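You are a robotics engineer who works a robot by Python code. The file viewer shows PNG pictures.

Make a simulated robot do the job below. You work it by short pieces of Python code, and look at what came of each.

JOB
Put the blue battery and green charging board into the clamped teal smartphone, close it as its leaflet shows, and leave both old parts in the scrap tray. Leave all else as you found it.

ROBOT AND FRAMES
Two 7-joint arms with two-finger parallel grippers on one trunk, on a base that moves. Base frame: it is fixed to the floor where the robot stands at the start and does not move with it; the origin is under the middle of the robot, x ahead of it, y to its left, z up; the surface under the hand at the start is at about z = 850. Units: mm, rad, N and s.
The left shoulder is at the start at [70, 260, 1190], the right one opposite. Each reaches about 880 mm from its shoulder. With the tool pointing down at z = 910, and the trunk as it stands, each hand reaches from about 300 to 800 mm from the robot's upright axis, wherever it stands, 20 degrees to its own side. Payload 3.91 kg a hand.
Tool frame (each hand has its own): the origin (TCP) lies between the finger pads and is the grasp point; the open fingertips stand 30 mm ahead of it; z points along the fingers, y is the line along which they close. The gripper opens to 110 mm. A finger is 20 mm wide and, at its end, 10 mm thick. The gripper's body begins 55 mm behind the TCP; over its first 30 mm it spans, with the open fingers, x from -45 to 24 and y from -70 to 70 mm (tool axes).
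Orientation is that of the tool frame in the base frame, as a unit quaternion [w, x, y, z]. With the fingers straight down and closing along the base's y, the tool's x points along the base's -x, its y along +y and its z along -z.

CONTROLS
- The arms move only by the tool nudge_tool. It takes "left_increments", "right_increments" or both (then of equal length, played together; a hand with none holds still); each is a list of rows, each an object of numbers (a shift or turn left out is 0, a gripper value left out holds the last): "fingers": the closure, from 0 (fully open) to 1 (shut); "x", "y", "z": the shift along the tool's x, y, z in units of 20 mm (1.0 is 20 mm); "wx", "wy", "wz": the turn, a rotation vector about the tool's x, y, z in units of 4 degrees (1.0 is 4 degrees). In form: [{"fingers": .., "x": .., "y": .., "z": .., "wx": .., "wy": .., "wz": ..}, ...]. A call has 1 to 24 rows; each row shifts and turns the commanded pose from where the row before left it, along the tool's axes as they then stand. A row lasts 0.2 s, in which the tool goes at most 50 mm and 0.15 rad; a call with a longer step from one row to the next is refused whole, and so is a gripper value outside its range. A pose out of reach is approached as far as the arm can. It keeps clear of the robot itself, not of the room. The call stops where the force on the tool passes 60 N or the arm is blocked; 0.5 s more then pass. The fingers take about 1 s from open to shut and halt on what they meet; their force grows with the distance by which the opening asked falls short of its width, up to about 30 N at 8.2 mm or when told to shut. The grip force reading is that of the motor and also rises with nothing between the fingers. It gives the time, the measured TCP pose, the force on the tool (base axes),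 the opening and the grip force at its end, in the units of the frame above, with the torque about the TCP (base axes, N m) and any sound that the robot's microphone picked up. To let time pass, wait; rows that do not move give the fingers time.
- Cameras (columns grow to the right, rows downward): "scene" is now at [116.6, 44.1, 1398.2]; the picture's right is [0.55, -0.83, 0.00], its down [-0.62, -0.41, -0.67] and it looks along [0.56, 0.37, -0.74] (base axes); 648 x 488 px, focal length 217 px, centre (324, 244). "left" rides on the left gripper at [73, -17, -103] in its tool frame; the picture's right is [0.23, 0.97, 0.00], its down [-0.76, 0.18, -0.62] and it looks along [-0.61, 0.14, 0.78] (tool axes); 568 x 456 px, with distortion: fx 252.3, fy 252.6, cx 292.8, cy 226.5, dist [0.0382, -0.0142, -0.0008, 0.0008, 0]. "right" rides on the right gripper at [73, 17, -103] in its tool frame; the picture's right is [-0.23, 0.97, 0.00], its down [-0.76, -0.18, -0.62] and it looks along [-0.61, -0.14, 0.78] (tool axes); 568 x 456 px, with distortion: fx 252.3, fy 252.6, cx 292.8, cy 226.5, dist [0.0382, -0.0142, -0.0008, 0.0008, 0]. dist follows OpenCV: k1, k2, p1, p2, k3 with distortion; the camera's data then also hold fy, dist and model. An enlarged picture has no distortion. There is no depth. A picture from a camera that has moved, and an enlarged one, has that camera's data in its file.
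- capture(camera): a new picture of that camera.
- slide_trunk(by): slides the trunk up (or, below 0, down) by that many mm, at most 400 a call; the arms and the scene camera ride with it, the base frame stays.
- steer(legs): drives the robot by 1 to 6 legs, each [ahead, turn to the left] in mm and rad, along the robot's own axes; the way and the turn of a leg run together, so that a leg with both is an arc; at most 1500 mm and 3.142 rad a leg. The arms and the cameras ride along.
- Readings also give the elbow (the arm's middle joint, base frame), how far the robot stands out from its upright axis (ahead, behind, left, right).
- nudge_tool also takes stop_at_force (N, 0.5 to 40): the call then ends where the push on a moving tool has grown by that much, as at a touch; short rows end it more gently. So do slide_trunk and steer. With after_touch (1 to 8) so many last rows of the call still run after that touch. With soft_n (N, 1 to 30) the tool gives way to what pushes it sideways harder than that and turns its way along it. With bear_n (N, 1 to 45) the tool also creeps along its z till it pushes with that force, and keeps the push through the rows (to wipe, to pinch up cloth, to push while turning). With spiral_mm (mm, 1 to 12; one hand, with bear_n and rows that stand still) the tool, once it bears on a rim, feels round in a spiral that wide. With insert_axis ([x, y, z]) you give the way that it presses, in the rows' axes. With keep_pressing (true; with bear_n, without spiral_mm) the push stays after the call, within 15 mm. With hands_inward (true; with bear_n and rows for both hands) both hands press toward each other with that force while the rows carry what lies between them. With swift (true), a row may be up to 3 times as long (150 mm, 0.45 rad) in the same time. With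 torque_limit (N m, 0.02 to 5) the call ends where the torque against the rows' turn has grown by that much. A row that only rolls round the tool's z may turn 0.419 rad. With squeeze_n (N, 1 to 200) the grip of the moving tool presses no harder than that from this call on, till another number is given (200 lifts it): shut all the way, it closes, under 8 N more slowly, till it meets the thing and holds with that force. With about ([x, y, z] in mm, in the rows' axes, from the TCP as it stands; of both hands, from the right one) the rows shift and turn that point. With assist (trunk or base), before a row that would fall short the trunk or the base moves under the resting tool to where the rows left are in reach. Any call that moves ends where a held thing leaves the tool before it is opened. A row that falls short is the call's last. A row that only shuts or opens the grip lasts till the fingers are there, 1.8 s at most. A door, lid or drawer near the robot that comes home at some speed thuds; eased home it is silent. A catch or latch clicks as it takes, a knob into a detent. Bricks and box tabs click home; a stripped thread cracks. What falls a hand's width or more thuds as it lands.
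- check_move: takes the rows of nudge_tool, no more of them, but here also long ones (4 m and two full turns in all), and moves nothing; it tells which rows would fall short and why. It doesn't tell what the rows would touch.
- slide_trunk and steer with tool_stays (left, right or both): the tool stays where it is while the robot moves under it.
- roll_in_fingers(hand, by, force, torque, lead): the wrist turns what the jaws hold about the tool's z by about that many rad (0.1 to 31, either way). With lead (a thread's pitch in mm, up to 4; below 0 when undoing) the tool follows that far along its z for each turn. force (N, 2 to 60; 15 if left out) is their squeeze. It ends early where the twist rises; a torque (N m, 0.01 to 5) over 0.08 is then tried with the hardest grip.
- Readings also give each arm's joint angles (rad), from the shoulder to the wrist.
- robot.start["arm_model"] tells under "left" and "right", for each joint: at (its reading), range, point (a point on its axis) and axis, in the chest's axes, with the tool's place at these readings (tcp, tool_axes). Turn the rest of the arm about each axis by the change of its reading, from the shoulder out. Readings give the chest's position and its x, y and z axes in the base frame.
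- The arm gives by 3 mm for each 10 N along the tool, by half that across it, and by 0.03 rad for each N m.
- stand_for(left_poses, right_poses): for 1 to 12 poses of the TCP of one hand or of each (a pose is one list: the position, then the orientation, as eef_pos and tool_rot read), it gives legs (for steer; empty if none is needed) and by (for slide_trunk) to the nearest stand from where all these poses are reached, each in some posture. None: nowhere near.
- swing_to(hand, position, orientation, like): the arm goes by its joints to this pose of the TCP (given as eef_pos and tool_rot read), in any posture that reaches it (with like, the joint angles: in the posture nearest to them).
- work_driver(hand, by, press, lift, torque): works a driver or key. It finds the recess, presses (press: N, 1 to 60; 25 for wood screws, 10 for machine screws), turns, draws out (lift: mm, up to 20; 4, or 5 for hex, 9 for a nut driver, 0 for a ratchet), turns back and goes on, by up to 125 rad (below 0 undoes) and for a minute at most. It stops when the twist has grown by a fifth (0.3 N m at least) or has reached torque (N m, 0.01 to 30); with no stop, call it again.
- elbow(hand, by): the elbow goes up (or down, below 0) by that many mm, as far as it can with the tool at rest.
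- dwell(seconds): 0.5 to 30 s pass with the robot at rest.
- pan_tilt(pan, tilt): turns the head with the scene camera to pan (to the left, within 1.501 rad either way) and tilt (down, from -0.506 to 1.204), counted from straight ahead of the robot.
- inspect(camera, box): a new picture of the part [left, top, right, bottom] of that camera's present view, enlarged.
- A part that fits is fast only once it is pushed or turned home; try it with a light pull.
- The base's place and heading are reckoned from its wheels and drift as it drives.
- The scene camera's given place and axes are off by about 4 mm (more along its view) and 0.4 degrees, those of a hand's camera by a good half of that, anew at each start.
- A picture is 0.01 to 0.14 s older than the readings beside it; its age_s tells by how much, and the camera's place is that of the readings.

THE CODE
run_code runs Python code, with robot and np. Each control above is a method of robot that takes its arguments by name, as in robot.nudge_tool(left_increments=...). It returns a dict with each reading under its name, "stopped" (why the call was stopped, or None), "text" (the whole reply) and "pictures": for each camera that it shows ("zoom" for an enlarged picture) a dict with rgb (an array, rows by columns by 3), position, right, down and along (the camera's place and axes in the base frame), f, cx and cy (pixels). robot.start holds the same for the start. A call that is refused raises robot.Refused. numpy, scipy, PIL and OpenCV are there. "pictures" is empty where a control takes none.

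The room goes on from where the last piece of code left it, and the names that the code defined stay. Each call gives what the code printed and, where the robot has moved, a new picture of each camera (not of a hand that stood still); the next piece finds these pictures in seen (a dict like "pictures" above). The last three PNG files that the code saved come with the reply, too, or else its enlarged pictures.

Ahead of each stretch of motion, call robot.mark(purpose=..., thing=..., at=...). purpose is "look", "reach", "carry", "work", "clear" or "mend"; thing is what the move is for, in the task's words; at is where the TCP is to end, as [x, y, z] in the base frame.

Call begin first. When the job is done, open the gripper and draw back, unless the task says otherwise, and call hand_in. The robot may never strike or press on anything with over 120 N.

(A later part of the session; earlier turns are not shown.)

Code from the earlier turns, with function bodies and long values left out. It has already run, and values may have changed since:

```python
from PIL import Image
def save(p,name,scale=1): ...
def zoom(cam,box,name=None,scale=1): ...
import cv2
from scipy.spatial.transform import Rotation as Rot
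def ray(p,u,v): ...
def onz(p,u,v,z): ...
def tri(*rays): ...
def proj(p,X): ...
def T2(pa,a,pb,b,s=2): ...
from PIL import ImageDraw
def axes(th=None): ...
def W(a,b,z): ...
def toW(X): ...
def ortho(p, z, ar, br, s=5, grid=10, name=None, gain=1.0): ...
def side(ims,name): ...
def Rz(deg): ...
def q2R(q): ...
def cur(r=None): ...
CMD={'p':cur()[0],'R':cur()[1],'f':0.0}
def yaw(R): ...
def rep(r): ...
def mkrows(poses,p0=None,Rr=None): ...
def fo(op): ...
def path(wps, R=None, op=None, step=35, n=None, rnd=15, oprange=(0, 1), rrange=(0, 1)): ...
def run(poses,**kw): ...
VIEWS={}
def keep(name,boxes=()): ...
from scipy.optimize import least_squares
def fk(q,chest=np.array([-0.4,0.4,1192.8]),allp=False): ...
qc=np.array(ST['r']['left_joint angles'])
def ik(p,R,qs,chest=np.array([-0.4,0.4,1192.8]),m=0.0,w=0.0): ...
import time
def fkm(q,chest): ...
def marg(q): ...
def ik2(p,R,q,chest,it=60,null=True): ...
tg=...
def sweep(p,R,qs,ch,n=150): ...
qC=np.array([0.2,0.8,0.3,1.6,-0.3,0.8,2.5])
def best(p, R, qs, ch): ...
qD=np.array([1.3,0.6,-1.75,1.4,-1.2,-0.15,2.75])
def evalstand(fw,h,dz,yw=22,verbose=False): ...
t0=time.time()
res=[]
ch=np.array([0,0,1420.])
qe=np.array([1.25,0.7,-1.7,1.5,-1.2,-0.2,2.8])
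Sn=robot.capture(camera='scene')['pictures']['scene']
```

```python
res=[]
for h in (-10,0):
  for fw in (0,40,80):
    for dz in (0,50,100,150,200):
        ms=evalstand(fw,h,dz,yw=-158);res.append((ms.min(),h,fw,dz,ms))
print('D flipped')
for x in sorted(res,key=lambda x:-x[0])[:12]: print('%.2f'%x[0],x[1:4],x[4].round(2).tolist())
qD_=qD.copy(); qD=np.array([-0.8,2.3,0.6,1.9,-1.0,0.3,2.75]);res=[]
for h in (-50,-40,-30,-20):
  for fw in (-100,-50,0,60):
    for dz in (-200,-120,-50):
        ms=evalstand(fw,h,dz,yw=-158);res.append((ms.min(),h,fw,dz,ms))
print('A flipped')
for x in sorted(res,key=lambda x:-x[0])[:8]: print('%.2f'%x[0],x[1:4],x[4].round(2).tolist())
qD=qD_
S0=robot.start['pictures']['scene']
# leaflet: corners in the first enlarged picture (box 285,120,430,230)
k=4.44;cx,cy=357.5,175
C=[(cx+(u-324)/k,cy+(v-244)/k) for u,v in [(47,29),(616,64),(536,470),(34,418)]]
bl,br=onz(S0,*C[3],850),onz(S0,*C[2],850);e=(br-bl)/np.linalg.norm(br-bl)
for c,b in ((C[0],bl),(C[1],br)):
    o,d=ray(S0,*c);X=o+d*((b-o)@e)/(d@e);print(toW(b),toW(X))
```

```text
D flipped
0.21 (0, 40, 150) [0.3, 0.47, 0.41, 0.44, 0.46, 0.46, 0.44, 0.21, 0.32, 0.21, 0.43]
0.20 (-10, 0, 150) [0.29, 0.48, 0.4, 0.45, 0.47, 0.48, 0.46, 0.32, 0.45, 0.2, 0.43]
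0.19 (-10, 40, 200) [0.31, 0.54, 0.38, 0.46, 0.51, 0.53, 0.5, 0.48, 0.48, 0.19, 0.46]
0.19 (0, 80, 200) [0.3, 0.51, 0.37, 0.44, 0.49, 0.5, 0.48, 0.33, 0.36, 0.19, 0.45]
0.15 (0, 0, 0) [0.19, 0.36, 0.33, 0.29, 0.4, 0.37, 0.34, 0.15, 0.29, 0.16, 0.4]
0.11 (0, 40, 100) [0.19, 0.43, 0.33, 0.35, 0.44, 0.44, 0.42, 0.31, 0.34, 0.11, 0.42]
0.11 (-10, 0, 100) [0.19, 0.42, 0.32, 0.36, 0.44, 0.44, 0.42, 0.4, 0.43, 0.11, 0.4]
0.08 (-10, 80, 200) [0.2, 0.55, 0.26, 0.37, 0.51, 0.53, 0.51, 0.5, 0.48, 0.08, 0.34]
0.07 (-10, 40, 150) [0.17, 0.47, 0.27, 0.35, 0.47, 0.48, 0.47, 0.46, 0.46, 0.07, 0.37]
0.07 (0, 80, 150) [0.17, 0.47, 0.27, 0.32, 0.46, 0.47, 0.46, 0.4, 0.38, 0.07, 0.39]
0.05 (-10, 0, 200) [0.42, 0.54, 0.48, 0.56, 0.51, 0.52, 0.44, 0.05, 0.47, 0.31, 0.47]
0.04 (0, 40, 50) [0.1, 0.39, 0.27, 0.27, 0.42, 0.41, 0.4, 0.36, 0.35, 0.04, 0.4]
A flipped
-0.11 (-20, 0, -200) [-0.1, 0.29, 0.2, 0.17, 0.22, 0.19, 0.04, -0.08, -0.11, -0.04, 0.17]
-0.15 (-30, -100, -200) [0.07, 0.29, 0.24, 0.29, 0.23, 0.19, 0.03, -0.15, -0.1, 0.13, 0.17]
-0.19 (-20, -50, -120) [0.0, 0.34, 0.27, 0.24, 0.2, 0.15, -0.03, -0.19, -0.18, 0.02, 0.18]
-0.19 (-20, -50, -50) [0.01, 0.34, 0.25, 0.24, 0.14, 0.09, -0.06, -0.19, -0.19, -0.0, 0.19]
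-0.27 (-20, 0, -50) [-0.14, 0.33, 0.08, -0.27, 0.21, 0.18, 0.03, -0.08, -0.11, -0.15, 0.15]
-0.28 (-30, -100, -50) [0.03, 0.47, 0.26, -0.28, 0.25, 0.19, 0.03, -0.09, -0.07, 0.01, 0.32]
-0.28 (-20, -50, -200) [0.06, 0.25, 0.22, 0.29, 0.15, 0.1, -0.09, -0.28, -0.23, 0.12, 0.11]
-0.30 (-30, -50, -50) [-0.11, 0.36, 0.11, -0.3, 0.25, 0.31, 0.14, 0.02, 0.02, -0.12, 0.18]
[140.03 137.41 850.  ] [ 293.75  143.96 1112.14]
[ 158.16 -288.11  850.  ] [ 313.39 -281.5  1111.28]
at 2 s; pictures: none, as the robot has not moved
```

```python
ch=np.array([-0.4,0.4,1192.8])
evalstand(0,0,3,yw=-158,verbose=True);print();evalstand(0,0,40,yw=-158,verbose=True)
def bulge(qa,qb,show=False):
    P=np.array([fkm(qa+(qb-qa)*t,ch)[0] for t in np.linspace(0,1,21)])
    d=P[-1]-P[0];t=np.clip((P-P[0])@d/(d@d+1e-9),0,1)
    if show:
        for t_ in np.linspace(0,1,11):
            p,R,J,pt=fkm(qa+(qb-qa)*t_,ch);print(toW(p).round(),R[:,2],toW(pt[3]).round())
    return np.linalg.norm(P-P[0]-t[:,None]*d,axis=1).max(),min(P[0,2],P[-1,2])-P[:,2].min()
qe0=np.array([1.7,0.6,-2.1,1.9,-1.1,0.1,-0.2])
for end in (W(0,0,990),W(0,60,1000)):
  qe,e=ik2(end,Rz(-158),qe0,ch);print('end',qe,e)
  for a in (0,-100,-200):
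    for b in (0,120,240,340):
        qa,e=ik2(W(a,b,1020),Rz(-30),qc,ch);print(a,b,qa,'m %.2f'%marg(qa).min(),np.round(bulge(qa,qe)))
```

```text
ph_near 0.19 [ 1.77  0.77 -1.98  2.07 -1.27  0.    0.09] [ 358.  502. 1240.]
ph_far 0.36 [ 1.85  0.61 -2.21  1.56 -1.1   0.23 -0.26] [ 386.  457. 1264.]
ph_hi 0.34 [ 2.01  0.69 -2.22  1.86 -1.13  0.22 -0.07] [ 357.  481. 1306.]
tray 0.29 [ 1.98  0.98 -2.26  1.89 -1.17  0.11 -0.33] [ 290.  560. 1268.]
batt 0.40 [ 1.82  0.36 -2.16  1.62 -1.05  0.2   0.06] [ 427.  368. 1265.]
spk 0.37 [ 1.75  0.3  -2.19  1.22 -1.09  0.35 -0.24] [ 436.  347. 1243.]
shield 0.34 [ 1.69  0.04 -2.22  0.88 -1.13  0.49 -0.28] [ 448.  251. 1221.]
board 0.14 [ 1.59 -0.22 -2.43  0.43 -1.14  0.77 -0.37] [ 435.  156. 1175.]
cover 0.29 [ 1.7  -0.11 -2.1   0.99 -1.17  0.4  -0.04] [ 442.  193. 1227.]
near_hi 0.16 [ 1.88  0.77 -1.97  2.1  -1.3   0.1   0.11] [ 351.  504. 1270.]
batt_hi 0.40 [ 1.94  0.36 -2.17  1.73 -1.07  0.28  0.14] [ 414.  370. 1309.]

ph_near 0.24 [ 1.69  0.76 -2.    2.03 -1.22 -0.07  0.05] [ 364.  499. 1253.]
ph_far 0.39 [ 1.75  0.61 -2.18  1.52 -1.08  0.18 -0.28] [ 392.  457. 1272.]
ph_hi 0.36 [ 1.91  0.69 -2.2   1.84 -1.11  0.14 -0.09] [ 366.  482. 1315.]
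tray 0.33 [ 1.86  0.98 -2.23  1.86 -1.13  0.04 -0.35] [ 298.  560. 1279.]
batt 0.41 [ 1.73  0.35 -2.15  1.58 -1.04  0.15  0.04] [ 432.  366. 1271.]
spk 0.39 [ 1.67  0.29 -2.17  1.17 -1.07  0.31 -0.26] [ 439.  344. 1251.]
shield 0.35 [ 1.62  0.03 -2.21  0.81 -1.11  0.46 -0.31] [ 449.  245. 1229.]
board 0.05 [ 1.53 -0.23 -2.52  0.42 -1.01  0.8  -0.27] [ 432.  155. 1189.]
cover 0.28 [ 1.61 -0.12 -2.07  0.92 -1.18  0.34 -0.09] [ 443.  188. 1232.]
near_hi 0.19 [ 1.78  0.77 -1.98  2.08 -1.27  0.01  0.09] [ 358.  503. 1280.]
batt_hi 0.41 [ 1.86  0.36 -2.16  1.7  -1.06  0.21  0.12] [ 423.  370. 1316.]
end [ 2.1   0.68 -2.23  1.87 -1.16  0.3  -0.07] 6.504251963500771e-14
0 0 [-0.93  2.49  0.84  1.88 -1.12  0.38  2.17] m 0.07 [291.  96.]
0 120 [-0.71  2.3   0.51  1.94 -1.06  0.38  1.95] m 0.26 [167. 105.]
0 240 [-0.46  2.2   0.12  1.86 -1.01  0.42  1.64] m 0.37 [154. 121.]
0 340 [-0.31  2.16 -0.18  1.69 -0.97  0.49  1.37] m 0.40 [171. 141.]
-100 0 [-0.87  2.45  0.91  2.27 -1.1   0.29  2.52] m 0.12 [222.  77.]
-100 120 [-0.54  2.23  0.47  2.34 -1.05  0.27  2.22] m 0.17 [109.  83.]
-100 240 [-0.12  2.14 -0.11  2.24 -1.02  0.3   1.8 ] m 0.27 [124.  97.]
-100 340 [-0.66  1.5   1.11  1.97 -2.01  0.12  1.37] m -0.54 [111.  91.]
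-200 0 [-0.82  2.53  0.98  2.62 -1.    0.2   2.94] m -0.11 [179.  59.]
-200 120 [-0.56  2.12  0.73  2.73 -1.17  0.26  2.6 ] m -0.22 [102.  59.]
-200 240 [-0.44  1.54  1.02  2.67 -1.89  0.5   2.05] m -0.42 [136.  40.]
-200 340 [-1.3   1.3   1.83  2.37 -2.01  0.31  1.5 ] m -0.54 [165.  86.]
end [ 2.17  0.82 -2.27  1.92 -1.22  0.3  -0.18] 2.394883692150276e-13
0 0 [-0.93  2.49  0.84  1.88 -1.12  0.38  2.17] m 0.07 [244.  93.]
0 120 [-0.71  2.3   0.51  1.94 -1.06  0.38  1.95] m 0.26 [175. 103.]
0 240 [-0.46  2.2   0.12  1.86 -1.01  0.42  1.64] m 0.37 [149. 119.]
0 340 [-0.31  2.16 -0.18  1.69 -0.97  0.49  1.37] m 0.40 [165. 138.]
-100 0 [-0.87  2.45  0.91  2.27 -1.1   0.29  2.52] m 0.12 [190.  78.]
-100 120 [-0.54  2.23  0.47  2.34 -1.05  0.27  2.22] m 0.17 [105.  86.]
-100 240 [-0.12  2.14 -0.11  2.24 -1.02  0.3   1.8 ] m 0.27 [124.  99.]
-100 340 [-0.66  1.5   1.11  1.97 -2.01  0.12  1.37] m -0.54 [108.  89.]
-200 0 [-0.82  2.53  0.98  2.62 -1.    0.2   2.94] m -0.11 [160.  63.]
-200 120 [-0.56  2.12  0.73  2.73 -1.17  0.26  2.6 ] m -0.22 [96. 64.]
-200 240 [-0.44  1.54  1.02  2.67 -1.89  0.5   2.05] m -0.42 [133.  44.]
-200 340 [-1.3   1.3   1.83  2.37 -2.01  0.31  1.5 ] m -0.54 [164.  88.]
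at 2 s; pictures: none, as the robot has not moved
```

```python
qe,e=ik2(W(0,0,975),Rz(-158),qe0,ch);print(qe)
for a in (-40,-80):
  for b in (60,100,140):
    for z in (1060,1100,1140):
        qa,e=ik2(W(a,b,z),Rz(-30),qc,ch);print(a,b,z,qa,'m %.2f'%marg(qa).min(),np.round(bulge(qa,qe)))
qa,e=ik2(W(-70,110,1100),Rz(-30),qc,ch);print(bulge(qa,qe,True))
CMD['p'],CMD['R']=cur()
ps=path([W(-70,110,1100)],Rz(-30))
print(robot.check_move(left_increments=mkrows(ps))['text'])
```

```text
[ 2.06  0.69 -2.22  1.87 -1.15  0.27 -0.07]
-40 60 1060 [-0.69  2.37  0.7   2.07 -1.13  0.43  2.18] m 0.19 [193.  72.]
-40 60 1100 [-0.6   2.4   0.7   2.04 -1.17  0.53  2.15] m 0.17 [201.  61.]
-40 60 1140 [-0.52  2.43  0.69  1.99 -1.2   0.63  2.1 ] m 0.13 [213.  52.]
-40 100 1060 [-0.59  2.32  0.56  2.09 -1.11  0.43  2.09] m 0.25 [159.  74.]
-40 100 1100 [-0.5   2.35  0.56  2.05 -1.14  0.53  2.06] m 0.22 [172.  63.]
-40 100 1140 [-0.42  2.39  0.55  2.   -1.18  0.64  2.01] m 0.17 [187.  54.]
-40 140 1060 [-0.49  2.28  0.41  2.08 -1.09  0.43  1.98] m 0.29 [142.  77.]
-40 140 1100 [-0.4   2.32  0.4   2.05 -1.13  0.54  1.95] m 0.25 [156.  66.]
-40 140 1140 [-0.33  2.36  0.4   2.   -1.17  0.64  1.91] m 0.20 [170.  57.]
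-80 60 1060 [-0.64  2.35  0.72  2.23 -1.11  0.41  2.31] m 0.22 [164.  63.]
-80 60 1100 [-0.55  2.37  0.72  2.2  -1.15  0.52  2.28] m 0.20 [171.  52.]
-80 60 1140 [-0.46  2.4   0.71  2.15 -1.18  0.63  2.23] m 0.17 [180.  43.]
-80 100 1060 [-0.52  2.29  0.56  2.25 -1.09  0.41  2.2 ] m 0.27 [131.  65.]
-80 100 1100 [-0.43  2.32  0.56  2.21 -1.13  0.52  2.18] m 0.24 [142.  53.]
-80 100 1140 [-0.34  2.36  0.56  2.16 -1.17  0.63  2.13] m 0.21 [154.  44.]
-80 140 1060 [-0.4   2.25  0.38  2.24 -1.08  0.41  2.09] m 0.27 [119.  67.]
-80 140 1100 [-0.31  2.29  0.38  2.21 -1.12  0.52  2.06] m 0.28 [128.  56.]
-80 140 1140 [-0.23  2.33  0.39  2.15 -1.16  0.63  2.01] m 0.23 [139.  46.]
[ -70.  110. 1100.] [ 0. -0. -1.] [-208.  305. 1428.]
[ -65.  178. 1096.] [ 0.08 -0.08 -0.99] [-254.  372. 1400.]
[ -70.  219. 1068.] [ 0.14 -0.2  -0.97] [-285.  421. 1349.]
[ -75.  224. 1024.] [ 0.17 -0.34 -0.93] [-294.  449. 1285.]
[-76. 195. 979.] [ 0.17 -0.46 -0.87] [-279.  454. 1223.]
[-75. 142. 945.] [ 0.13 -0.56 -0.82] [-245.  437. 1174.]
[-73.  82. 926.] [ 0.05 -0.6  -0.8 ] [-197.  403. 1150.]
[-71.  28. 919.] [-0.04 -0.57 -0.82] [-148.  357. 1155.]
[-62.  -7. 923.] [-0.09 -0.45 -0.89] [-108.  305. 1189.]
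[-40. -17. 938.] [-0.08 -0.26 -0.96] [ -86.  253. 1248.]
[  0.  -0. 975.] [-0.  0. -1.] [ -89.  207. 1322.]
(np.float64(144.64781782703716), np.float64(55.92326197504906))
every row is in reach
at 2 s; pictures: scene
```

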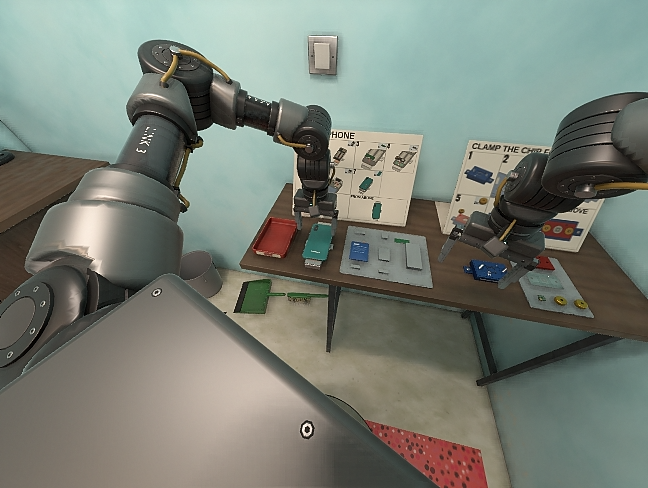

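```python
HP=np.array([[x,y,30] for x in(-10,10) for y in(-60,60)]+[[x,y,-55] for x in(-45,24) for y in(-70,70)]+[[100,y,-85] for y in(-45,15)])
def lowest(qa,qb):
    return min((fkm(qa+(qb-qa)*t,ch)[0]+HP@fkm(qa+(qb-qa)*t,ch)[1].T)[:,2].min() for t in np.linspace(0,1,31))
for ze in (1020,1045):
  qe,e=ik2(W(0,0,ze),Rz(-158),qe0,ch);print(qe,marg(qe).min())
  for a,b,z in ((-90,100,1160),(-90,100,1200),(-120,100,1160),(-110,70,1180)):
    qa,e=ik2(W(a,b,z),Rz(-30),qc,ch);print(a,b,z,qa,'m %.2f'%marg(qa).min(),np.round(bulge(qa,qe)),lowest(qa,qe))
```

```text
[ 2.18  0.67 -2.25  1.87 -1.18  0.37 -0.07] 0.2910708434678744
-90 100 1160 [-0.29  2.38  0.56  2.16 -1.18  0.69  2.13] m 0.19 [149.  52.] 926.5495365867989
-90 100 1200 [-0.22  2.43  0.55  2.09 -1.23  0.8   2.05] m 0.14 [167.  46.] 932.3329303207704
-120 100 1160 [-0.23  2.35  0.58  2.27 -1.17  0.7   2.22] m 0.21 [127.  45.] 932.5906719147155
-110 70 1180 [-0.3   2.41  0.69  2.19 -1.2   0.75  2.24] m 0.16 [159.  42.] 934.5935490034907
[ 2.24  0.66 -2.26  1.86 -1.19  0.42 -0.08] 0.27888873455905694
-90 100 1160 [-0.29  2.38  0.56  2.16 -1.18  0.69  2.13] m 0.19 [146.  62.] 943.0227747389104
-90 100 1200 [-0.22  2.43  0.55  2.09 -1.23  0.8   2.05] m 0.14 [165.  54.] 949.3510292833697
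-120 100 1160 [-0.23  2.35  0.58  2.27 -1.17  0.7   2.22] m 0.21 [125.  54.] 949.5217733613451
-110 70 1180 [-0.3   2.41  0.69  2.19 -1.2   0.75  2.24] m 0.16 [157.  51.] 952.0410430144624
at 2 s; pictures: none, as the robot has not moved
```

```python
qe,e=ik2(W(0,0,1020),Rz(-158),qe0,ch)
robot.mark(purpose='mend',thing='arm posture for reaching the back cover',at=W(0,0,1020).tolist())
ps=path([W(-120,95,1175)],Rz(-30),step=45)
c=robot.check_move(left_increments=mkrows(ps))['text'];print(c)
if 'every row' in c:
    r=run(ps);print(r['left_joint angles'],r['chest position'],bulge(np.array(r['left_joint angles']),qe),lowest(np.array(r['left_joint angles']),qe))
    try:
        r=robot.swing_to(hand='left',position=W(0,0,1020).tolist(),orientation=np.roll(Rz(-158).as_quat(),1).tolist(),like=qe.tolist())
        CMD['p'],CMD['R']=W(0,0,1020),Rz(-158);rep(r);print(r['text'])
    except robot.Refused as e: print('refused',e)
```

```text
every row is in reach
t 4.0 W [-119.23   97.63 1175.3 ] yaw -29.91 tilt(a,b)deg [0.16 0.02] open 95.8 grip 0.1 F(abz) [ 0.63  0.5  -0.4 ] M [-0.01  0.02  0.02] stop None | cmd [-120.   95. 1175.]
   > left joints allow a turn about the tool's z of: [5.061, -0.698]
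[-0.244, 2.332, 0.681, 2.241, -1.272, 0.749, 2.196] [0.6, -0.2, 1189.6] (np.float64(132.52090699070274), np.float64(40.38082215757038)) 936.8065026172638
t 9.0 W [  -0.6    -0.41 1020.4 ] yaw -157.99 tilt(a,b)deg [-0.2   0.16] open 95.8 grip 0.0 F(abz) [-0.62 -0.72  0.  ] M [ 0.   -0.02  0.01] stop None | cmd [   0.    0. 1020.]
time: 9.0
left_eef_pos: [510.2, 322.4, 1020.4]
left_tool_rot: [-0.001, 0.982, 0.191, -0.002]
left_contact_force: [-0.3, -0.9, 0.0]
left_moment: [0.01, -0.02, 0.01]
left_opening: 95.8
left_grip_force: 0.0
left_joint angles: [2.147, 0.689, -2.176, 1.862, -1.241, 0.358, -0.087]
left_elbow: [339.1, 481.3, 1342.0]
right_eef_pos: [522.2, -71.0, 1035.8]
right_tool_rot: [0.001, 0.0, 1.0, 0.0]
right_contact_force: [0.1, -0.5, -0.6]
right_moment: [-0.04, -0.01, 0.0]
right_opening: 110.0
right_grip_force: 0.0
right_joint angles: [2.29, -0.009, -2.395, 1.721, -0.663, 0.606, -3.007]
right_elbow: [368.6, -235.1, 1422.3]
trunk travel left (down, up): [-700.0, 240.0]
robot x, y, heading: [0.9, 0.9, -0.001]
stands out: [599.0, 284.0, 562.0, 329.0]
chest position: [0.3, -0.2, 1189.3]
chest axes: [[1.0, 0.0, -0.0002], [0.0, 1.0, -0.0001], [0.0002, 0.0001, 1.0]]
head pan, tilt: [0.583, 0.84]
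at 9 s; pictures: scene, left
```

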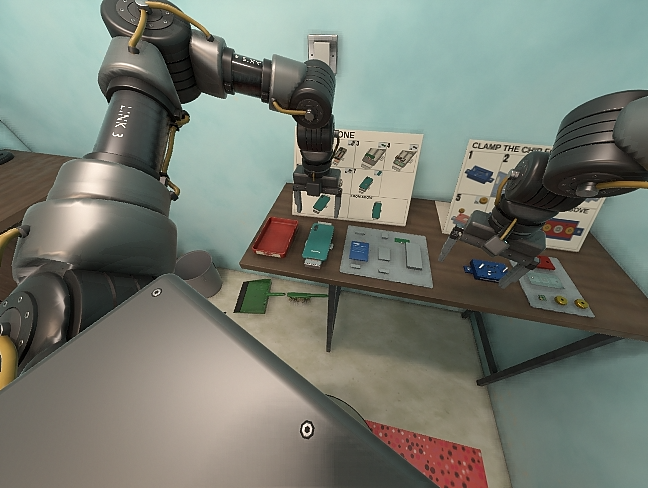

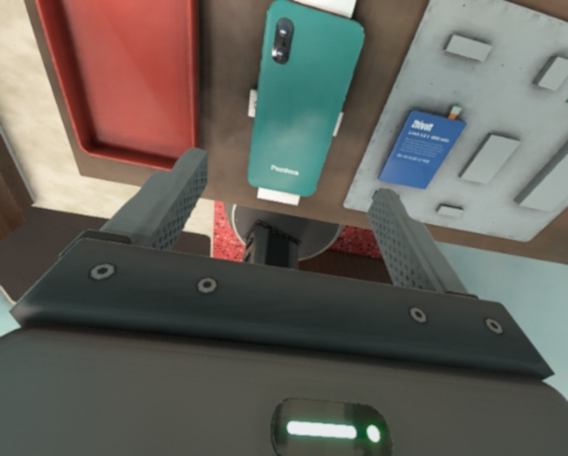

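```python
PO=0.5
def look(X,half=None,name=None,scale=2,size=95):
    # enlarged left-camera picture centred on a point
    f=robot.capture(camera='left')['pictures']['left'] if half is None else half
    u,v=proj(fix(f),X); w=size/2;h=size*0.4
    u=np.clip(u,w,568-w);v=np.clip(v,h,456-h)
    return zoom('left',[int(u-w),int(v-h),int(u+w),int(v+h)],name,scale)
CAL=np.zeros(6)
def fix(p,c=None):
    c=CAL if c is None else c
    M=np.array([p['right'],p['down'],p['along']],float).T
    M2=M@Rot.from_rotvec(c[3:]/1000).as_matrix()
    q=dict(p);q['position']=np.array(p['position'],float)+M@c[:3];q['right'],q['down'],q['along']=M2.T
    return q
v=keep('h2',[[240,0,380,112],[230,110,350,206],[370,90,490,196],[420,0,568,118],[400,140,540,252]])
FE={'text':W(-50,0,880.3),'bump':W(54,23,880.5),'zh':W(15,-122,866.5),'crush':W(-8,-130,866.5),'tab':W(35,-145,866),'speck':W(-2,-100,853)}
def bestpic(v,X,r=10):
    c=[]
    for p in v['z']+[v['full']]:
        A,B=axes();uv=proj(p,np.array([X+s*r*A+t*r*B for s in(-1,1) for t in(-1,1)]));h,w=p['rgb'].shape[:2]
        if (uv>0).all() and (uv[:,0]<w).all() and (uv[:,1]<h).all(): c.append(p)
    return max(c,key=lambda p:p['f']) if c else None
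rowsim=[]
for vn in ('start','h1','h2'):
    ims=[]
    for k,X in FE.items():
        p=bestpic(VIEWS[vn],X);w=toW(X)
        ims.append(ortho(p,X[2],(w[0]-18,w[0]+18),(w[1]-18,w[1]+18),s=6) if p else Image.new('RGB',(216,216)))
    rowsim.append(np.hstack([np.array(i) for i in ims]))
Image.fromarray(np.vstack(rowsim)).save('a.png')
```

```text
at 9 s; pictures: a.png
```

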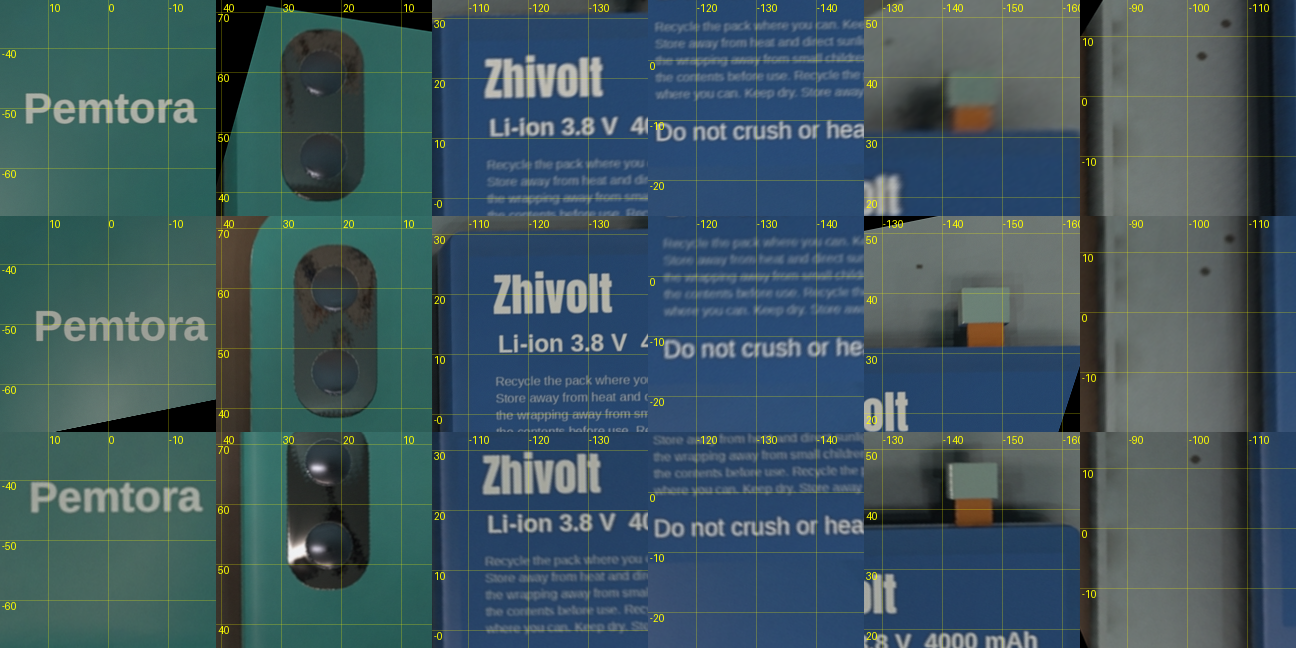

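```python
def patch(p,X,ha,hb,s=8):
    w=toW(X);return np.array(ortho(p,X[2],(w[0]-ha,w[0]+ha),(w[1]-hb,w[1]+hb),s=s,grid=0))
def prep(im,sig=1.5):
    g=im.astype(np.float32).mean(2);return cv2.GaussianBlur(g,(0,0),sig)-cv2.GaussianBlur(g,(0,0),12)
def match(pref,Xref,p,X,ha,hb,sr=10,s=8):
    T=prep(patch(pref,Xref,ha+3,hb+3,s))[3*s:-3*s,3*s:-3*s];I=prep(patch(p,X,ha+sr,hb+sr,s))
    m=cv2.matchTemplate(I,T,cv2.TM_CCOEFF_NORMED);i,j=np.unravel_index(m.argmax(),m.shape);sc=m[i,j]
    def sub(a,b,c): return 0.5*(a-c)/(a-2*b+c)
    di=sub(m[i-1,j],m[i,j],m[i+1,j]) if 0<i<m.shape[0]-1 else 0
    dj=sub(m[i,j-1],m[i,j],m[i,j+1]) if 0<j<m.shape[1]-1 else 0
    A,B=axes();return X+A*(sr-(i+di)/s)+B*(sr-(j+dj)/s),float(sc)
# features: centre in view h1, half sizes
FT={'Pe':(W(-50,7,880.3),4,7),'ra':(W(-50,-10,880.3),4,7),'bump':(W(53,21,880.8),15,8),'zh':(W(20,-124,866.5),5,11),'mah':(W(12,-145,866.5),3,10),'do':(W(-11,-120,866.5),3,8),'heat':(W(-11,-143,866.5),3,8),'specks':(W(9,-104,853),5,3.5)}
OBS=[]
for k,(X,ha,hb) in FT.items():
    pr=bestpic(VIEWS['h1'],X,max(ha,hb));OBS.append((k,'h1',pr,proj(pr,X)))
    for vn,off in (('start',0),('h2',7)):
        X0=X+axes()[0]*off;p=bestpic(VIEWS[vn],X0,max(ha,hb))
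        if p is None: continue
        Y,sc=match(pr,X,p,X0,ha,hb,sr=5);print(k,vn,toW(Y)-toW(X),'%.2f'%sc,p['f'])
        if sc>0.5: OBS.append((k,vn,p,proj(p,Y)))
def BA(OBS,sp=0.3,sr=1.0,show=True):
    ks=sorted({o[0] for o in OBS});vs=sorted({o[1] for o in OBS})
    X0=np.array([tri(*[ray(fix(o[2]),*o[3]) for o in OBS if o[0]==k])[0] for k in ks])
    def res(x):
        c=x[:6];X=x[6:6+3*len(ks)].reshape(-1,3);D=x[6+3*len(ks):].reshape(-1,6);out=[]
        for k,vn,p,uv in OBS:
            o,d=ray(fix(p,c+D[vs.index(vn)]),*uv);e=X[ks.index(k)]-o;out+=list((e-d*(e@d))/0.15)
        return np.r_[out,c[:3]/2.5,c[3:]/4.5,(D[:,:3]/sp).ravel(),(D[:,3:]/sr).ravel()]
    s=least_squares(res,np.r_[CAL,X0.ravel(),np.zeros(6*len(vs))],loss='soft_l1',f_scale=3)
    x=s.x;X=x[6:6+3*len(ks)].reshape(-1,3);D=x[6+3*len(ks):].reshape(-1,6)
    cov=np.linalg.inv(s.jac.T@s.jac)
    if show:
        print('cal',x[:6],'+-',np.sqrt(np.diag(cov))[:6],'rms',np.sqrt(np.mean(s.fun[:3*len(OBS)]**2))*0.15)
        for i,k in enumerate(ks): print(' ',k,toW(X[i]),'+-',np.sqrt(np.diag(cov))[6+3*i:9+3*i])
        for i,k in enumerate(vs): print(' ',k,D[i])
    return x[:6],dict(zip(ks,X)),dict(zip(vs,D))
c,XF,DV=BA(OBS)
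```

```text
Pe start [0.26 1.74 0.  ] 1.00 1535.3
Pe h2 [7.46 0.83 0.  ] 0.98 1196.6
ra start [0.29 1.79 0.  ] 0.99 1535.3
ra h2 [7.54 0.89 0.  ] 0.99 1196.6
bump start [0.26 2.34 0.  ] 0.55 1511.1
bump h2 [7.56 1.36 0.  ] 0.26 1034.6
zh start [-0.    1.52  0.  ] 0.99 1163.8
zh h2 [5.93 1.87 0.  ] 0.98 1092.1
mah start [0.08 1.65 0.  ] 0.98 1163.8
mah h2 [6.08 2.01 0.  ] 0.97 1092.1
do start [0.18 1.41 0.  ] 0.98 1163.8
do h2 [6.17 1.71 0.  ] 0.98 1092.1
heat start [0.22 1.59 0.  ] 0.99 1163.8
heat h2 [6.26 1.91 0.  ] 0.98 1092.1
specks start [-0.12  0.57  0.  ] 0.97 1163.8
specks h2 [4.67 1.63 0.  ] 0.97 1092.1
cal [-0.84  2.49  1.91 -1.97  0.95  2.27] +- [0.46 1.82 2.15 3.15 2.55 3.02] rms 0.018606901594157982
  Pe [-46.45   7.4  880.07] +- [0.39 0.35 2.88]
  bump [ 57.13  21.54 880.07] +- [0.45 0.35 2.85]
  do [  -8.24 -118.19  868.31] +- [0.62 0.83 2.94]
  heat [  -8.23 -140.99  868.16] +- [0.7  0.97 2.95]
  mah [  14.49 -142.93  868.2 ] +- [0.74 0.95 2.95]
  ra [-46.45  -9.6  879.99] +- [0.39 0.39 2.89]
  specks [  10.7  -101.37  857.12] +- [0.58 0.71 2.95]
  zh [  22.36 -122.1   868.35] +- [0.67 0.82 2.93]
  h1 [ 0.12 -0.08  0.23 -0.02  0.83 -0.17]
  h2 [ 0.    0.08 -0.1  -0.09  0.11  0.13]
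  start [-0.13  0.04 -0.1   0.01 -0.9   0.15]
at 9 s; pictures: none, as the robot has not moved
```

```python
pA=zoom('left',[165,130,260,206]);pB=zoom('left',[335,170,430,246])
def marks(p,pts,scale=2,crop=None):
    im=Image.fromarray(p['rgb']);im=Image.fromarray((255*(np.array(im)/255.)**0.7).astype(np.uint8)).resize((im.width*scale,im.height*scale),Image.BICUBIC);d=ImageDraw.Draw(im)
    for u,v in pts: d.ellipse([u*scale-3,v*scale-3,u*scale+3,v*scale+3],outline=(255,0,0))
    return im
def tool2base(v,X): return v['pose'][0]+v['pose'][1].apply(X)
for nm,v,pa,pb in (('a.png',VIEWS['h2'],pA,pB),('b.png',VIEWS['start'],VIEWS['start']['z'][6],VIEWS['start']['z'][7])):
    o=v['op']/2
    side([marks(p,[proj(p,tool2base(v,[x,s*o,30])) for x in(-10,10)]).crop((200,80,900,780)) for p,s in((pa,-1),(pb,1))],nm)
```

```text
at 9 s; pictures: a.png, b.png
```

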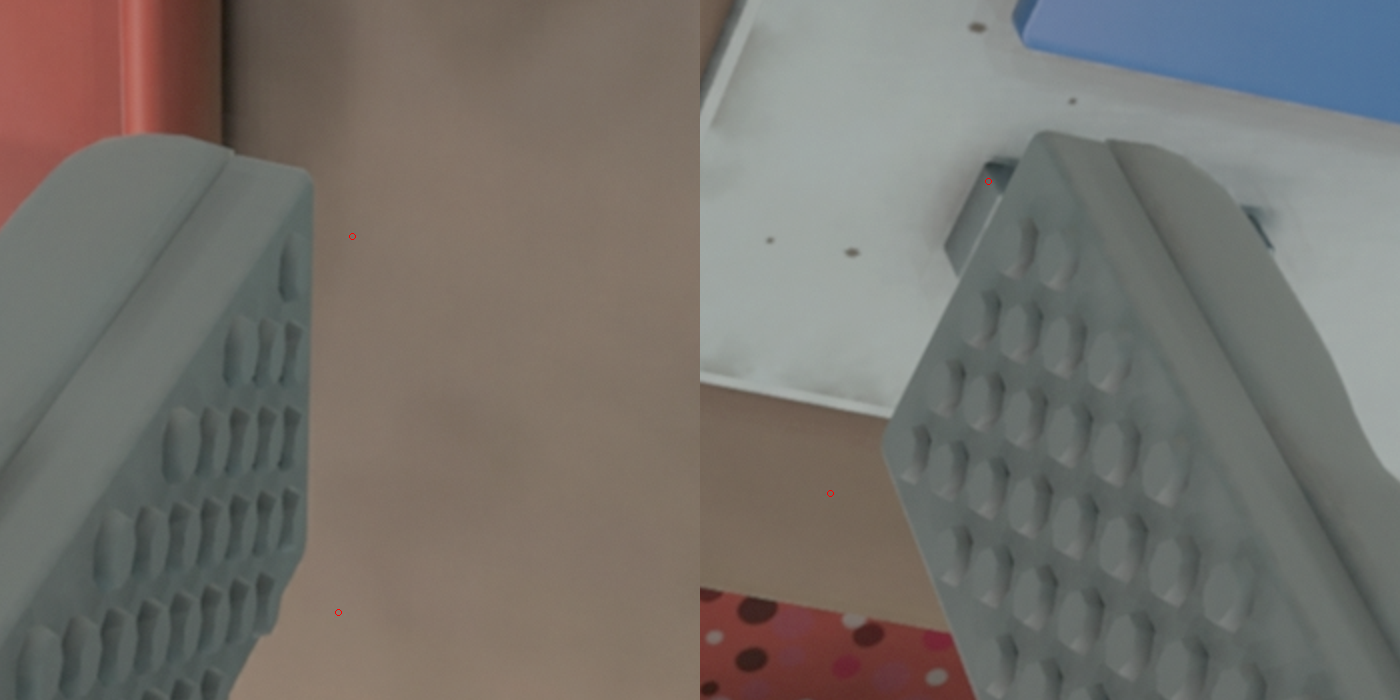

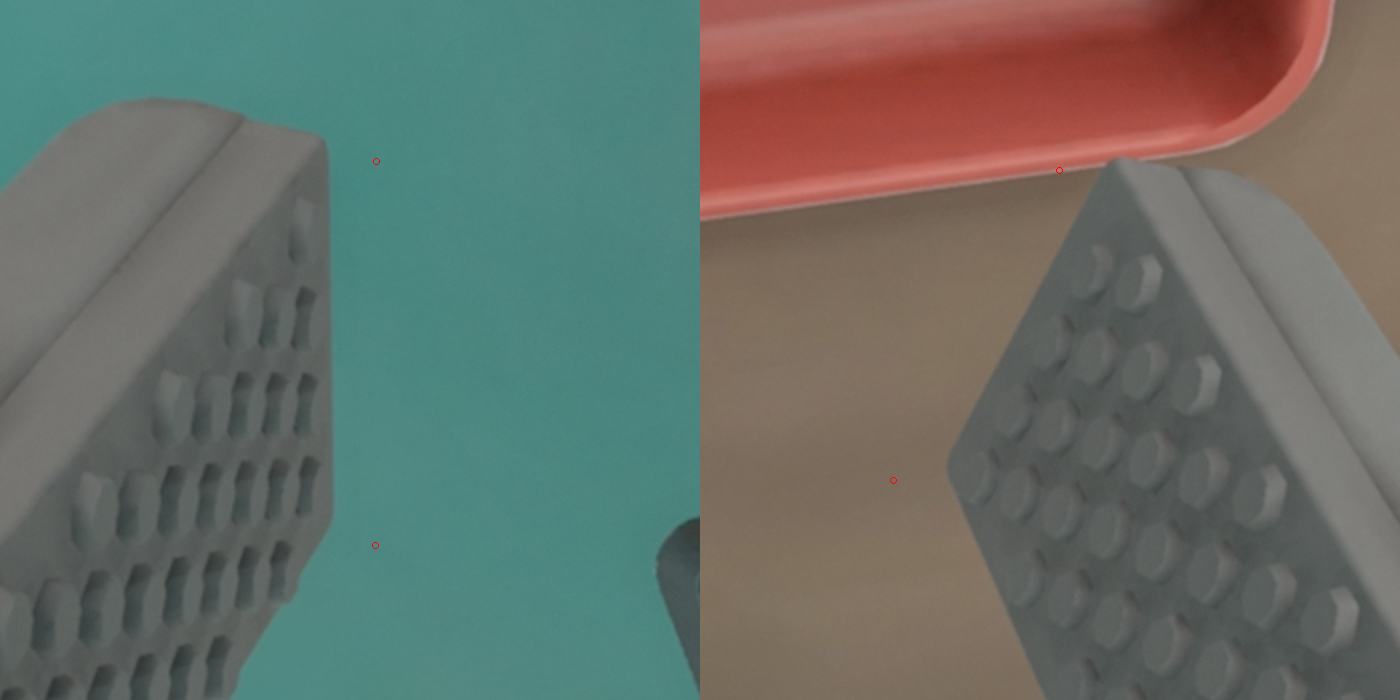

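```python
for vn,v in VIEWS.items():
    p=v['full'];P,R=v['pose'];print(vn,R.inv().apply(p['position']-P),[R.inv().apply(p[k]).round(4).tolist() for k in('right','down','along')])
# pad corners (near = +x, far = -x) in the enlarged pictures
def cpx(u,v,i): return ((u-700*i+200)/2,(v+80)/2)
FC=[('h2',pA,-1,10,cpx(313,173,0)),('h2',pA,-1,-10,cpx(307,556,0)),('h2',pB,1,10,cpx(1040,130,1)),('h2',pB,1,-10,cpx(881,438,1)),
('start',VIEWS['start']['z'][6],-1,10,cpx(327,138,0)),('start',VIEWS['start']['z'][6],-1,-10,cpx(334,521,0)),('start',VIEWS['start']['z'][7],1,10,cpx(1112,157,1)),('start',VIEWS['start']['z'][7],1,-10,cpx(945,466,1))]
for cc in (np.zeros(6),c):
  for vn,p,s,x,uv in FC:
    P,R=VIEWS[vn]['pose'];o,d=ray(fix(p,cc),*uv);o=R.inv().apply(o-P);d=R.inv().apply(d)
    print(vn,s,x,o+d*(30-o[2])/d[2])
```

```text
start [  73.4   -17.59 -102.54] [[0.2284, 0.9735, 0.0003], [-0.7615, 0.1788, -0.623], [-0.6067, 0.142, 0.7821]]
h1 [  73.21  -17.1  -102.1 ] [[0.2261, 0.9741, -0.0009], [-0.7617, 0.1764, -0.6235], [-0.6071, 0.1417, 0.7819]]
h2 [  74.58  -18.08 -100.82] [[0.2295, 0.9733, -0.0015], [-0.7612, 0.1786, -0.6234], [-0.6064, 0.1443, 0.782]]
h2 -1 10 [ 12.65 -49.71  30.  ]
h2 -1 -10 [ -7.11 -49.47  30.  ]
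h2 1 10 [13.29 49.13 30.  ]
h2 1 -10 [-5.93 49.07 30.  ]
start -1 10 [ 10.59 -57.16  30.  ]
start -1 -10 [ -9.12 -56.96  30.  ]
start 1 10 [11.29 57.25 30.  ]
start 1 -10 [-8.45 57.33 30.  ]
h2 -1 10 [  9.23 -49.56  30.  ]
h2 -1 -10 [-10.57 -49.35  30.  ]
h2 1 10 [ 9.62 49.47 30.  ]
h2 1 -10 [-9.66 49.39 30.  ]
start -1 10 [  7.18 -57.01  30.  ]
start -1 -10 [-12.56 -56.84  30.  ]
start 1 10 [ 7.6  57.61 30.  ]
start 1 -10 [-12.2   57.68  30.  ]
at 9 s; pictures: none, as the robot has not moved
```

```python
r=robot.capture(camera='left');print(r.keys());print(r['text'])
p=robot.start['pictures']['left'];P,R=cur(robot.start)
MT=R.inv().apply(p['position']-P);MR=R.inv()*Rot.from_matrix(np.array([p['right'],p['down'],p['along']]).T)
p=robot.start['pictures']['right'];Rr_=q2R(robot.start['right_tool_rot']);print(MT,Rr_.inv().apply(p['position']-robot.start['right_eef_pos']),[Rr_.inv().apply(p[k]).round(4).tolist() for k in('right','down','along')])
def posefrom(p):
    R=Rot.from_matrix(np.array([p['right'],p['down'],p['along']]).T)*MR.inv()
    return np.array(p['position'])-R.apply(MT),R
for vn,v in VIEWS.items():
    P,R=posefrom(v['full']);print(vn,toW(P),yaw(R),toW(v['pose'][0]),[toW(posefrom(z)[0]).round(1).tolist() for z in v['z'][:2]])
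print(toW(posefrom(r['pictures']['left'])[0]),toW(posefrom(seen['left'])[0]),toW(posefrom(pA)[0]))
for cc in (np.zeros(6),c):
  for vn,p,s,x,uv in FC:
    P,R=posefrom(p);o,d=ray(fix(p,cc),*uv);o=R.inv().apply(o-P);d=R.inv().apply(d)
    print(vn,s,x,o+d*(30-o[2])/d[2])
```

```text
dict_keys(['stopped', 'text', 'taken', 'pictures'])
taken
[  73.4   -17.59 -102.54] [  73.29   17.1  -103.05] [[-0.2301, 0.9731, 0.0001], [-0.7625, -0.1803, -0.6213], [-0.6046, -0.1429, 0.7835]]
start [   5.33   93.68 1000.5 ] 3.1805594522999596e-18 [   5.33   93.68 1000.5 ] [[5.3, 93.7, 1000.5], [5.3, 93.7, 1000.5]]
h1 [  2.11   6.08 949.6 ] 20.265559261887272 [  1.85   5.62 950.  ] [[2.1, 6.1, 949.6], [2.1, 6.1, 949.6]]
h2 [   0.61   -0.19 1018.7 ] -157.917227641894 [  -0.6    -0.41 1020.4 ] [[0.6, -0.2, 1018.7], [0.6, -0.2, 1018.7]]
[   0.61   -0.19 1018.7 ] [   0.61   -0.19 1018.7 ] [   0.61   -0.19 1018.7 ]
h2 -1 10 [ 10.66 -49.97  30.  ]
h2 -1 -10 [ -9.38 -49.76  30.  ]
h2 1 10 [11.27 50.12 30.  ]
h2 1 -10 [-8.19 50.03 30.  ]
start -1 10 [ 10.59 -57.16  30.  ]
start -1 -10 [ -9.12 -56.96  30.  ]
start 1 10 [11.29 57.25 30.  ]
start 1 -10 [-8.45 57.33 30.  ]
h2 -1 10 [  7.23 -49.82  30.  ]
h2 -1 -10 [-12.83 -49.64  30.  ]
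h2 1 10 [ 7.6  50.46 30.  ]
h2 1 -10 [-11.92  50.36  30.  ]
start -1 10 [  7.18 -57.01  30.  ]
start -1 -10 [-12.56 -56.84  30.  ]
start 1 10 [ 7.6  57.61 30.  ]
start 1 -10 [-12.2   57.68  30.  ]
at 9 s; pictures: none, as the robot has not moved
```

```python
FOP={'h2':95.8,'start':110.0}
def BA(OBS,sp=0.4,sr=1.5,show=True,extra=None):
    ks=sorted({o[0] for o in OBS});vs=sorted({o[1] for o in OBS})
    X0=np.array([tri(*[ray(fix(o[2]),*o[3]) for o in OBS if o[0]==k])[0] for k in ks]);nk=3*len(ks)
    PF=[posefrom(f[1]) for f in FC]
    def res(x):
        c=x[:6];w,dl,zt=x[6:9];X=x[9:9+nk].reshape(-1,3);D=x[9+nk:].reshape(-1,6);out=[]
        for k,vn,p,uv in OBS:
            o,d=ray(fix(p,c+D[vs.index(vn)]),*uv);e=X[ks.index(k)]-o;out+=list((e-d*(e@d))/0.1)
        for (vn,p,s,xx,uv),(P,R) in zip(FC,PF):
            o,d=ray(fix(p,c),*uv);e=P+R.apply([np.sign(xx)*w,s*(FOP[vn]/2+dl),zt])-o;out+=list((e-d*(e@d))/0.25)
        return np.r_[out,c[:3]/2.5,c[3:]/4.5,(D[:,:3]/sp).ravel(),(D[:,3:]/sr).ravel(),(w-9.7)/0.4,(dl-0.3)/0.4,(zt-29.8)/0.4]
    s=least_squares(res,np.r_[CAL,9.7,0.3,30,X0.ravel(),np.zeros(6*len(vs))],loss='soft_l1',f_scale=3)
    x=s.x;X=x[9:9+nk].reshape(-1,3);D=x[9+nk:].reshape(-1,6)
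    sd=np.sqrt(np.diag(np.linalg.inv(s.jac.T@s.jac)))
    if show:
        print('cal',x[:9],'+-',sd[:9],'rms',np.sqrt(np.mean(s.fun[:3*len(OBS)]**2))*0.1)
        for i,k in enumerate(ks): print(' ',k,toW(X[i]),'+-',sd[9+3*i:12+3*i])
        for i,k in enumerate(vs): print(' ',k,D[i])
    return x[:6],dict(zip(ks,X)),dict(zip(vs,D))
CAL,XF,DV=BA(OBS)
zt=XF['Pe'][2]
side([ortho(fix(VIEWS[vn]['z'][i],CAL+DV[vn]),zt,(-90,95),(-45,45),s=5) for vn,i in(('start',0),('h1',0),('h1',1))],'a.png')
```

```text
cal [-0.35 -0.07  4.93 -2.02 -1.24  5.12  9.59  0.5  29.72] +- [0.32 0.44 0.88 2.58 1.95 1.44 0.11 0.29 0.4 ] rms 0.01361747100094344
  Pe [-46.64   7.65 875.78] +- [0.37 0.37 0.93]
  bump [ 57.13  21.44 875.83] +- [0.5  0.35 1.07]
  do [  -8.83 -118.21  864.11] +- [0.52 0.79 1.12]
  heat [  -8.9  -141.01  863.99] +- [0.57 0.9  1.16]
  mah [  13.83 -143.04  864.03] +- [0.63 0.88 1.18]
  ra [-46.7   -9.38 875.71] +- [0.37 0.41 0.94]
  specks [  10.2  -101.44  852.9 ] +- [0.53 0.69 1.17]
  zh [  21.79 -122.23  864.15] +- [0.6  0.76 1.14]
  h1 [-0.05 -0.19  0.23  0.11  1.06 -0.49]
  h2 [-0.17  0.17 -0.14 -0.22 -0.57  0.17]
  start [-0.09  0.13 -0.01 -0.19 -1.18  0.03]
at 9 s; pictures: a.png
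```

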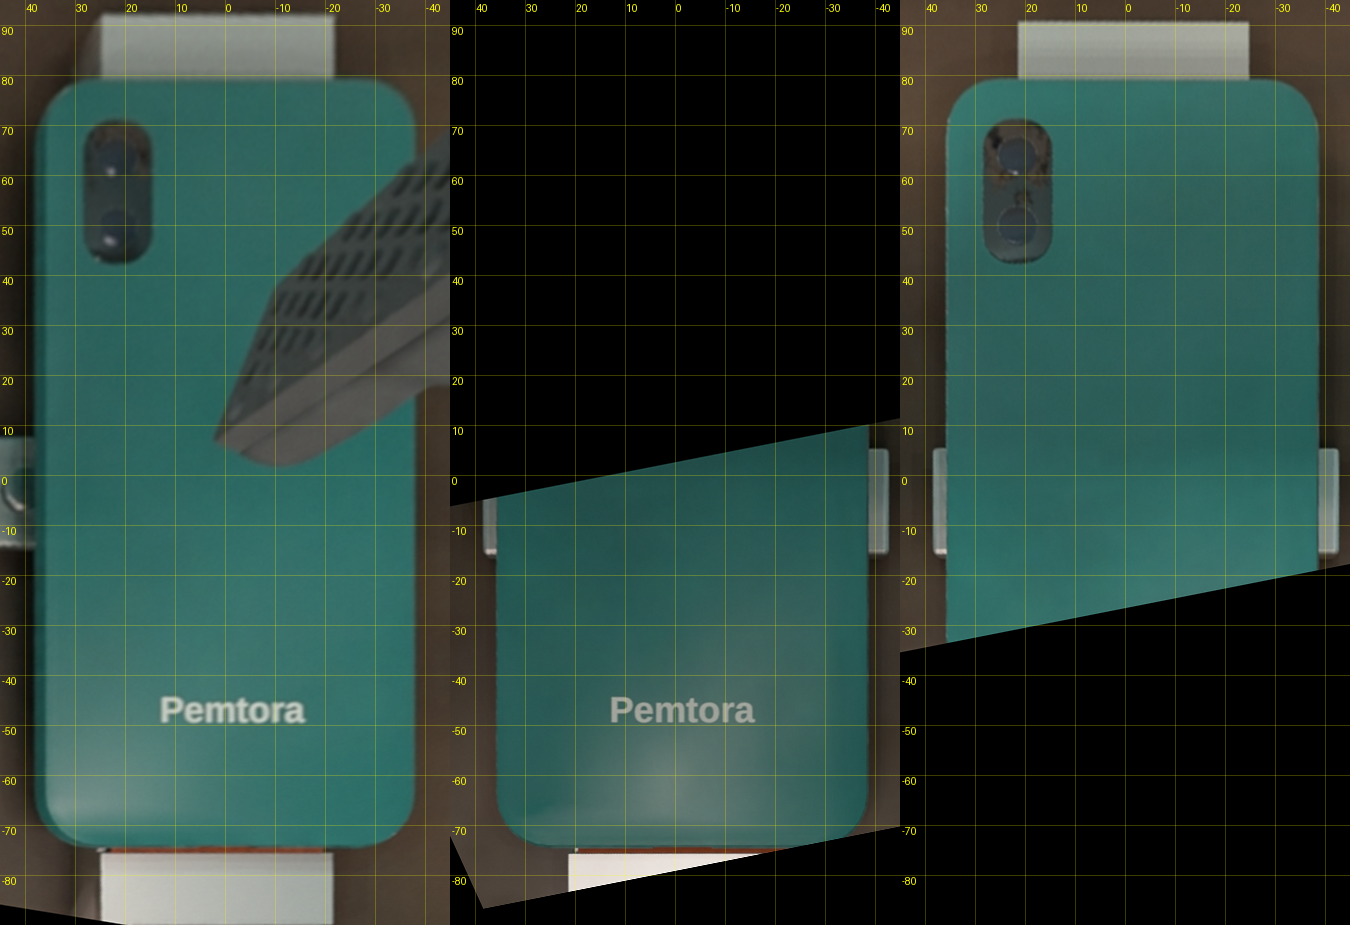

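```python
O=W(2.5,-1.4,0); YAW=22.1-180
def now():
    return posefrom(robot.capture(camera='left')['pictures']['left'])
def shownow():
    P,R=now();m=R.as_matrix();A,B=axes();print('now',toW(P),'yaw %.2f'%yaw(R),'tilt',np.degrees([m[:,2]@A,m[:,2]@B]))
    return P,R
robot.mark(purpose='reach',thing='back cover of the smartphone',at=W(0,0,901).tolist())
r=run(path([W(0,0,918)],Rz(YAW),op=90))
shownow()
v=keep('h3',[[200,0,400,160],[210,120,390,264],[240,40,335,116],[250,190,345,266],[420,100,568,220]])
side([ortho(fix(v['z'][i]),875.8,(-90,90),(-55,55),s=5) for i in(0,1)],'a.png')
```

```text
t 10.7 W [  1.52  -1.2  917.3 ] yaw -157.85 tilt(a,b)deg [0. 0.] open 90.1 grip 0.0 F(abz) [ 0.99  0.57 -0.1 ] M [-0.03  0.01  0.02] stop None | cmd [  0.   0. 918.]
   > left joints allow a turn about the tool's z of: [2.967, -3.142]
now [ -0.58  -0.9  916.34] yaw -157.99 tilt [ 0.11 -0.04]
at 11 s; pictures: scene, left, a.png
```

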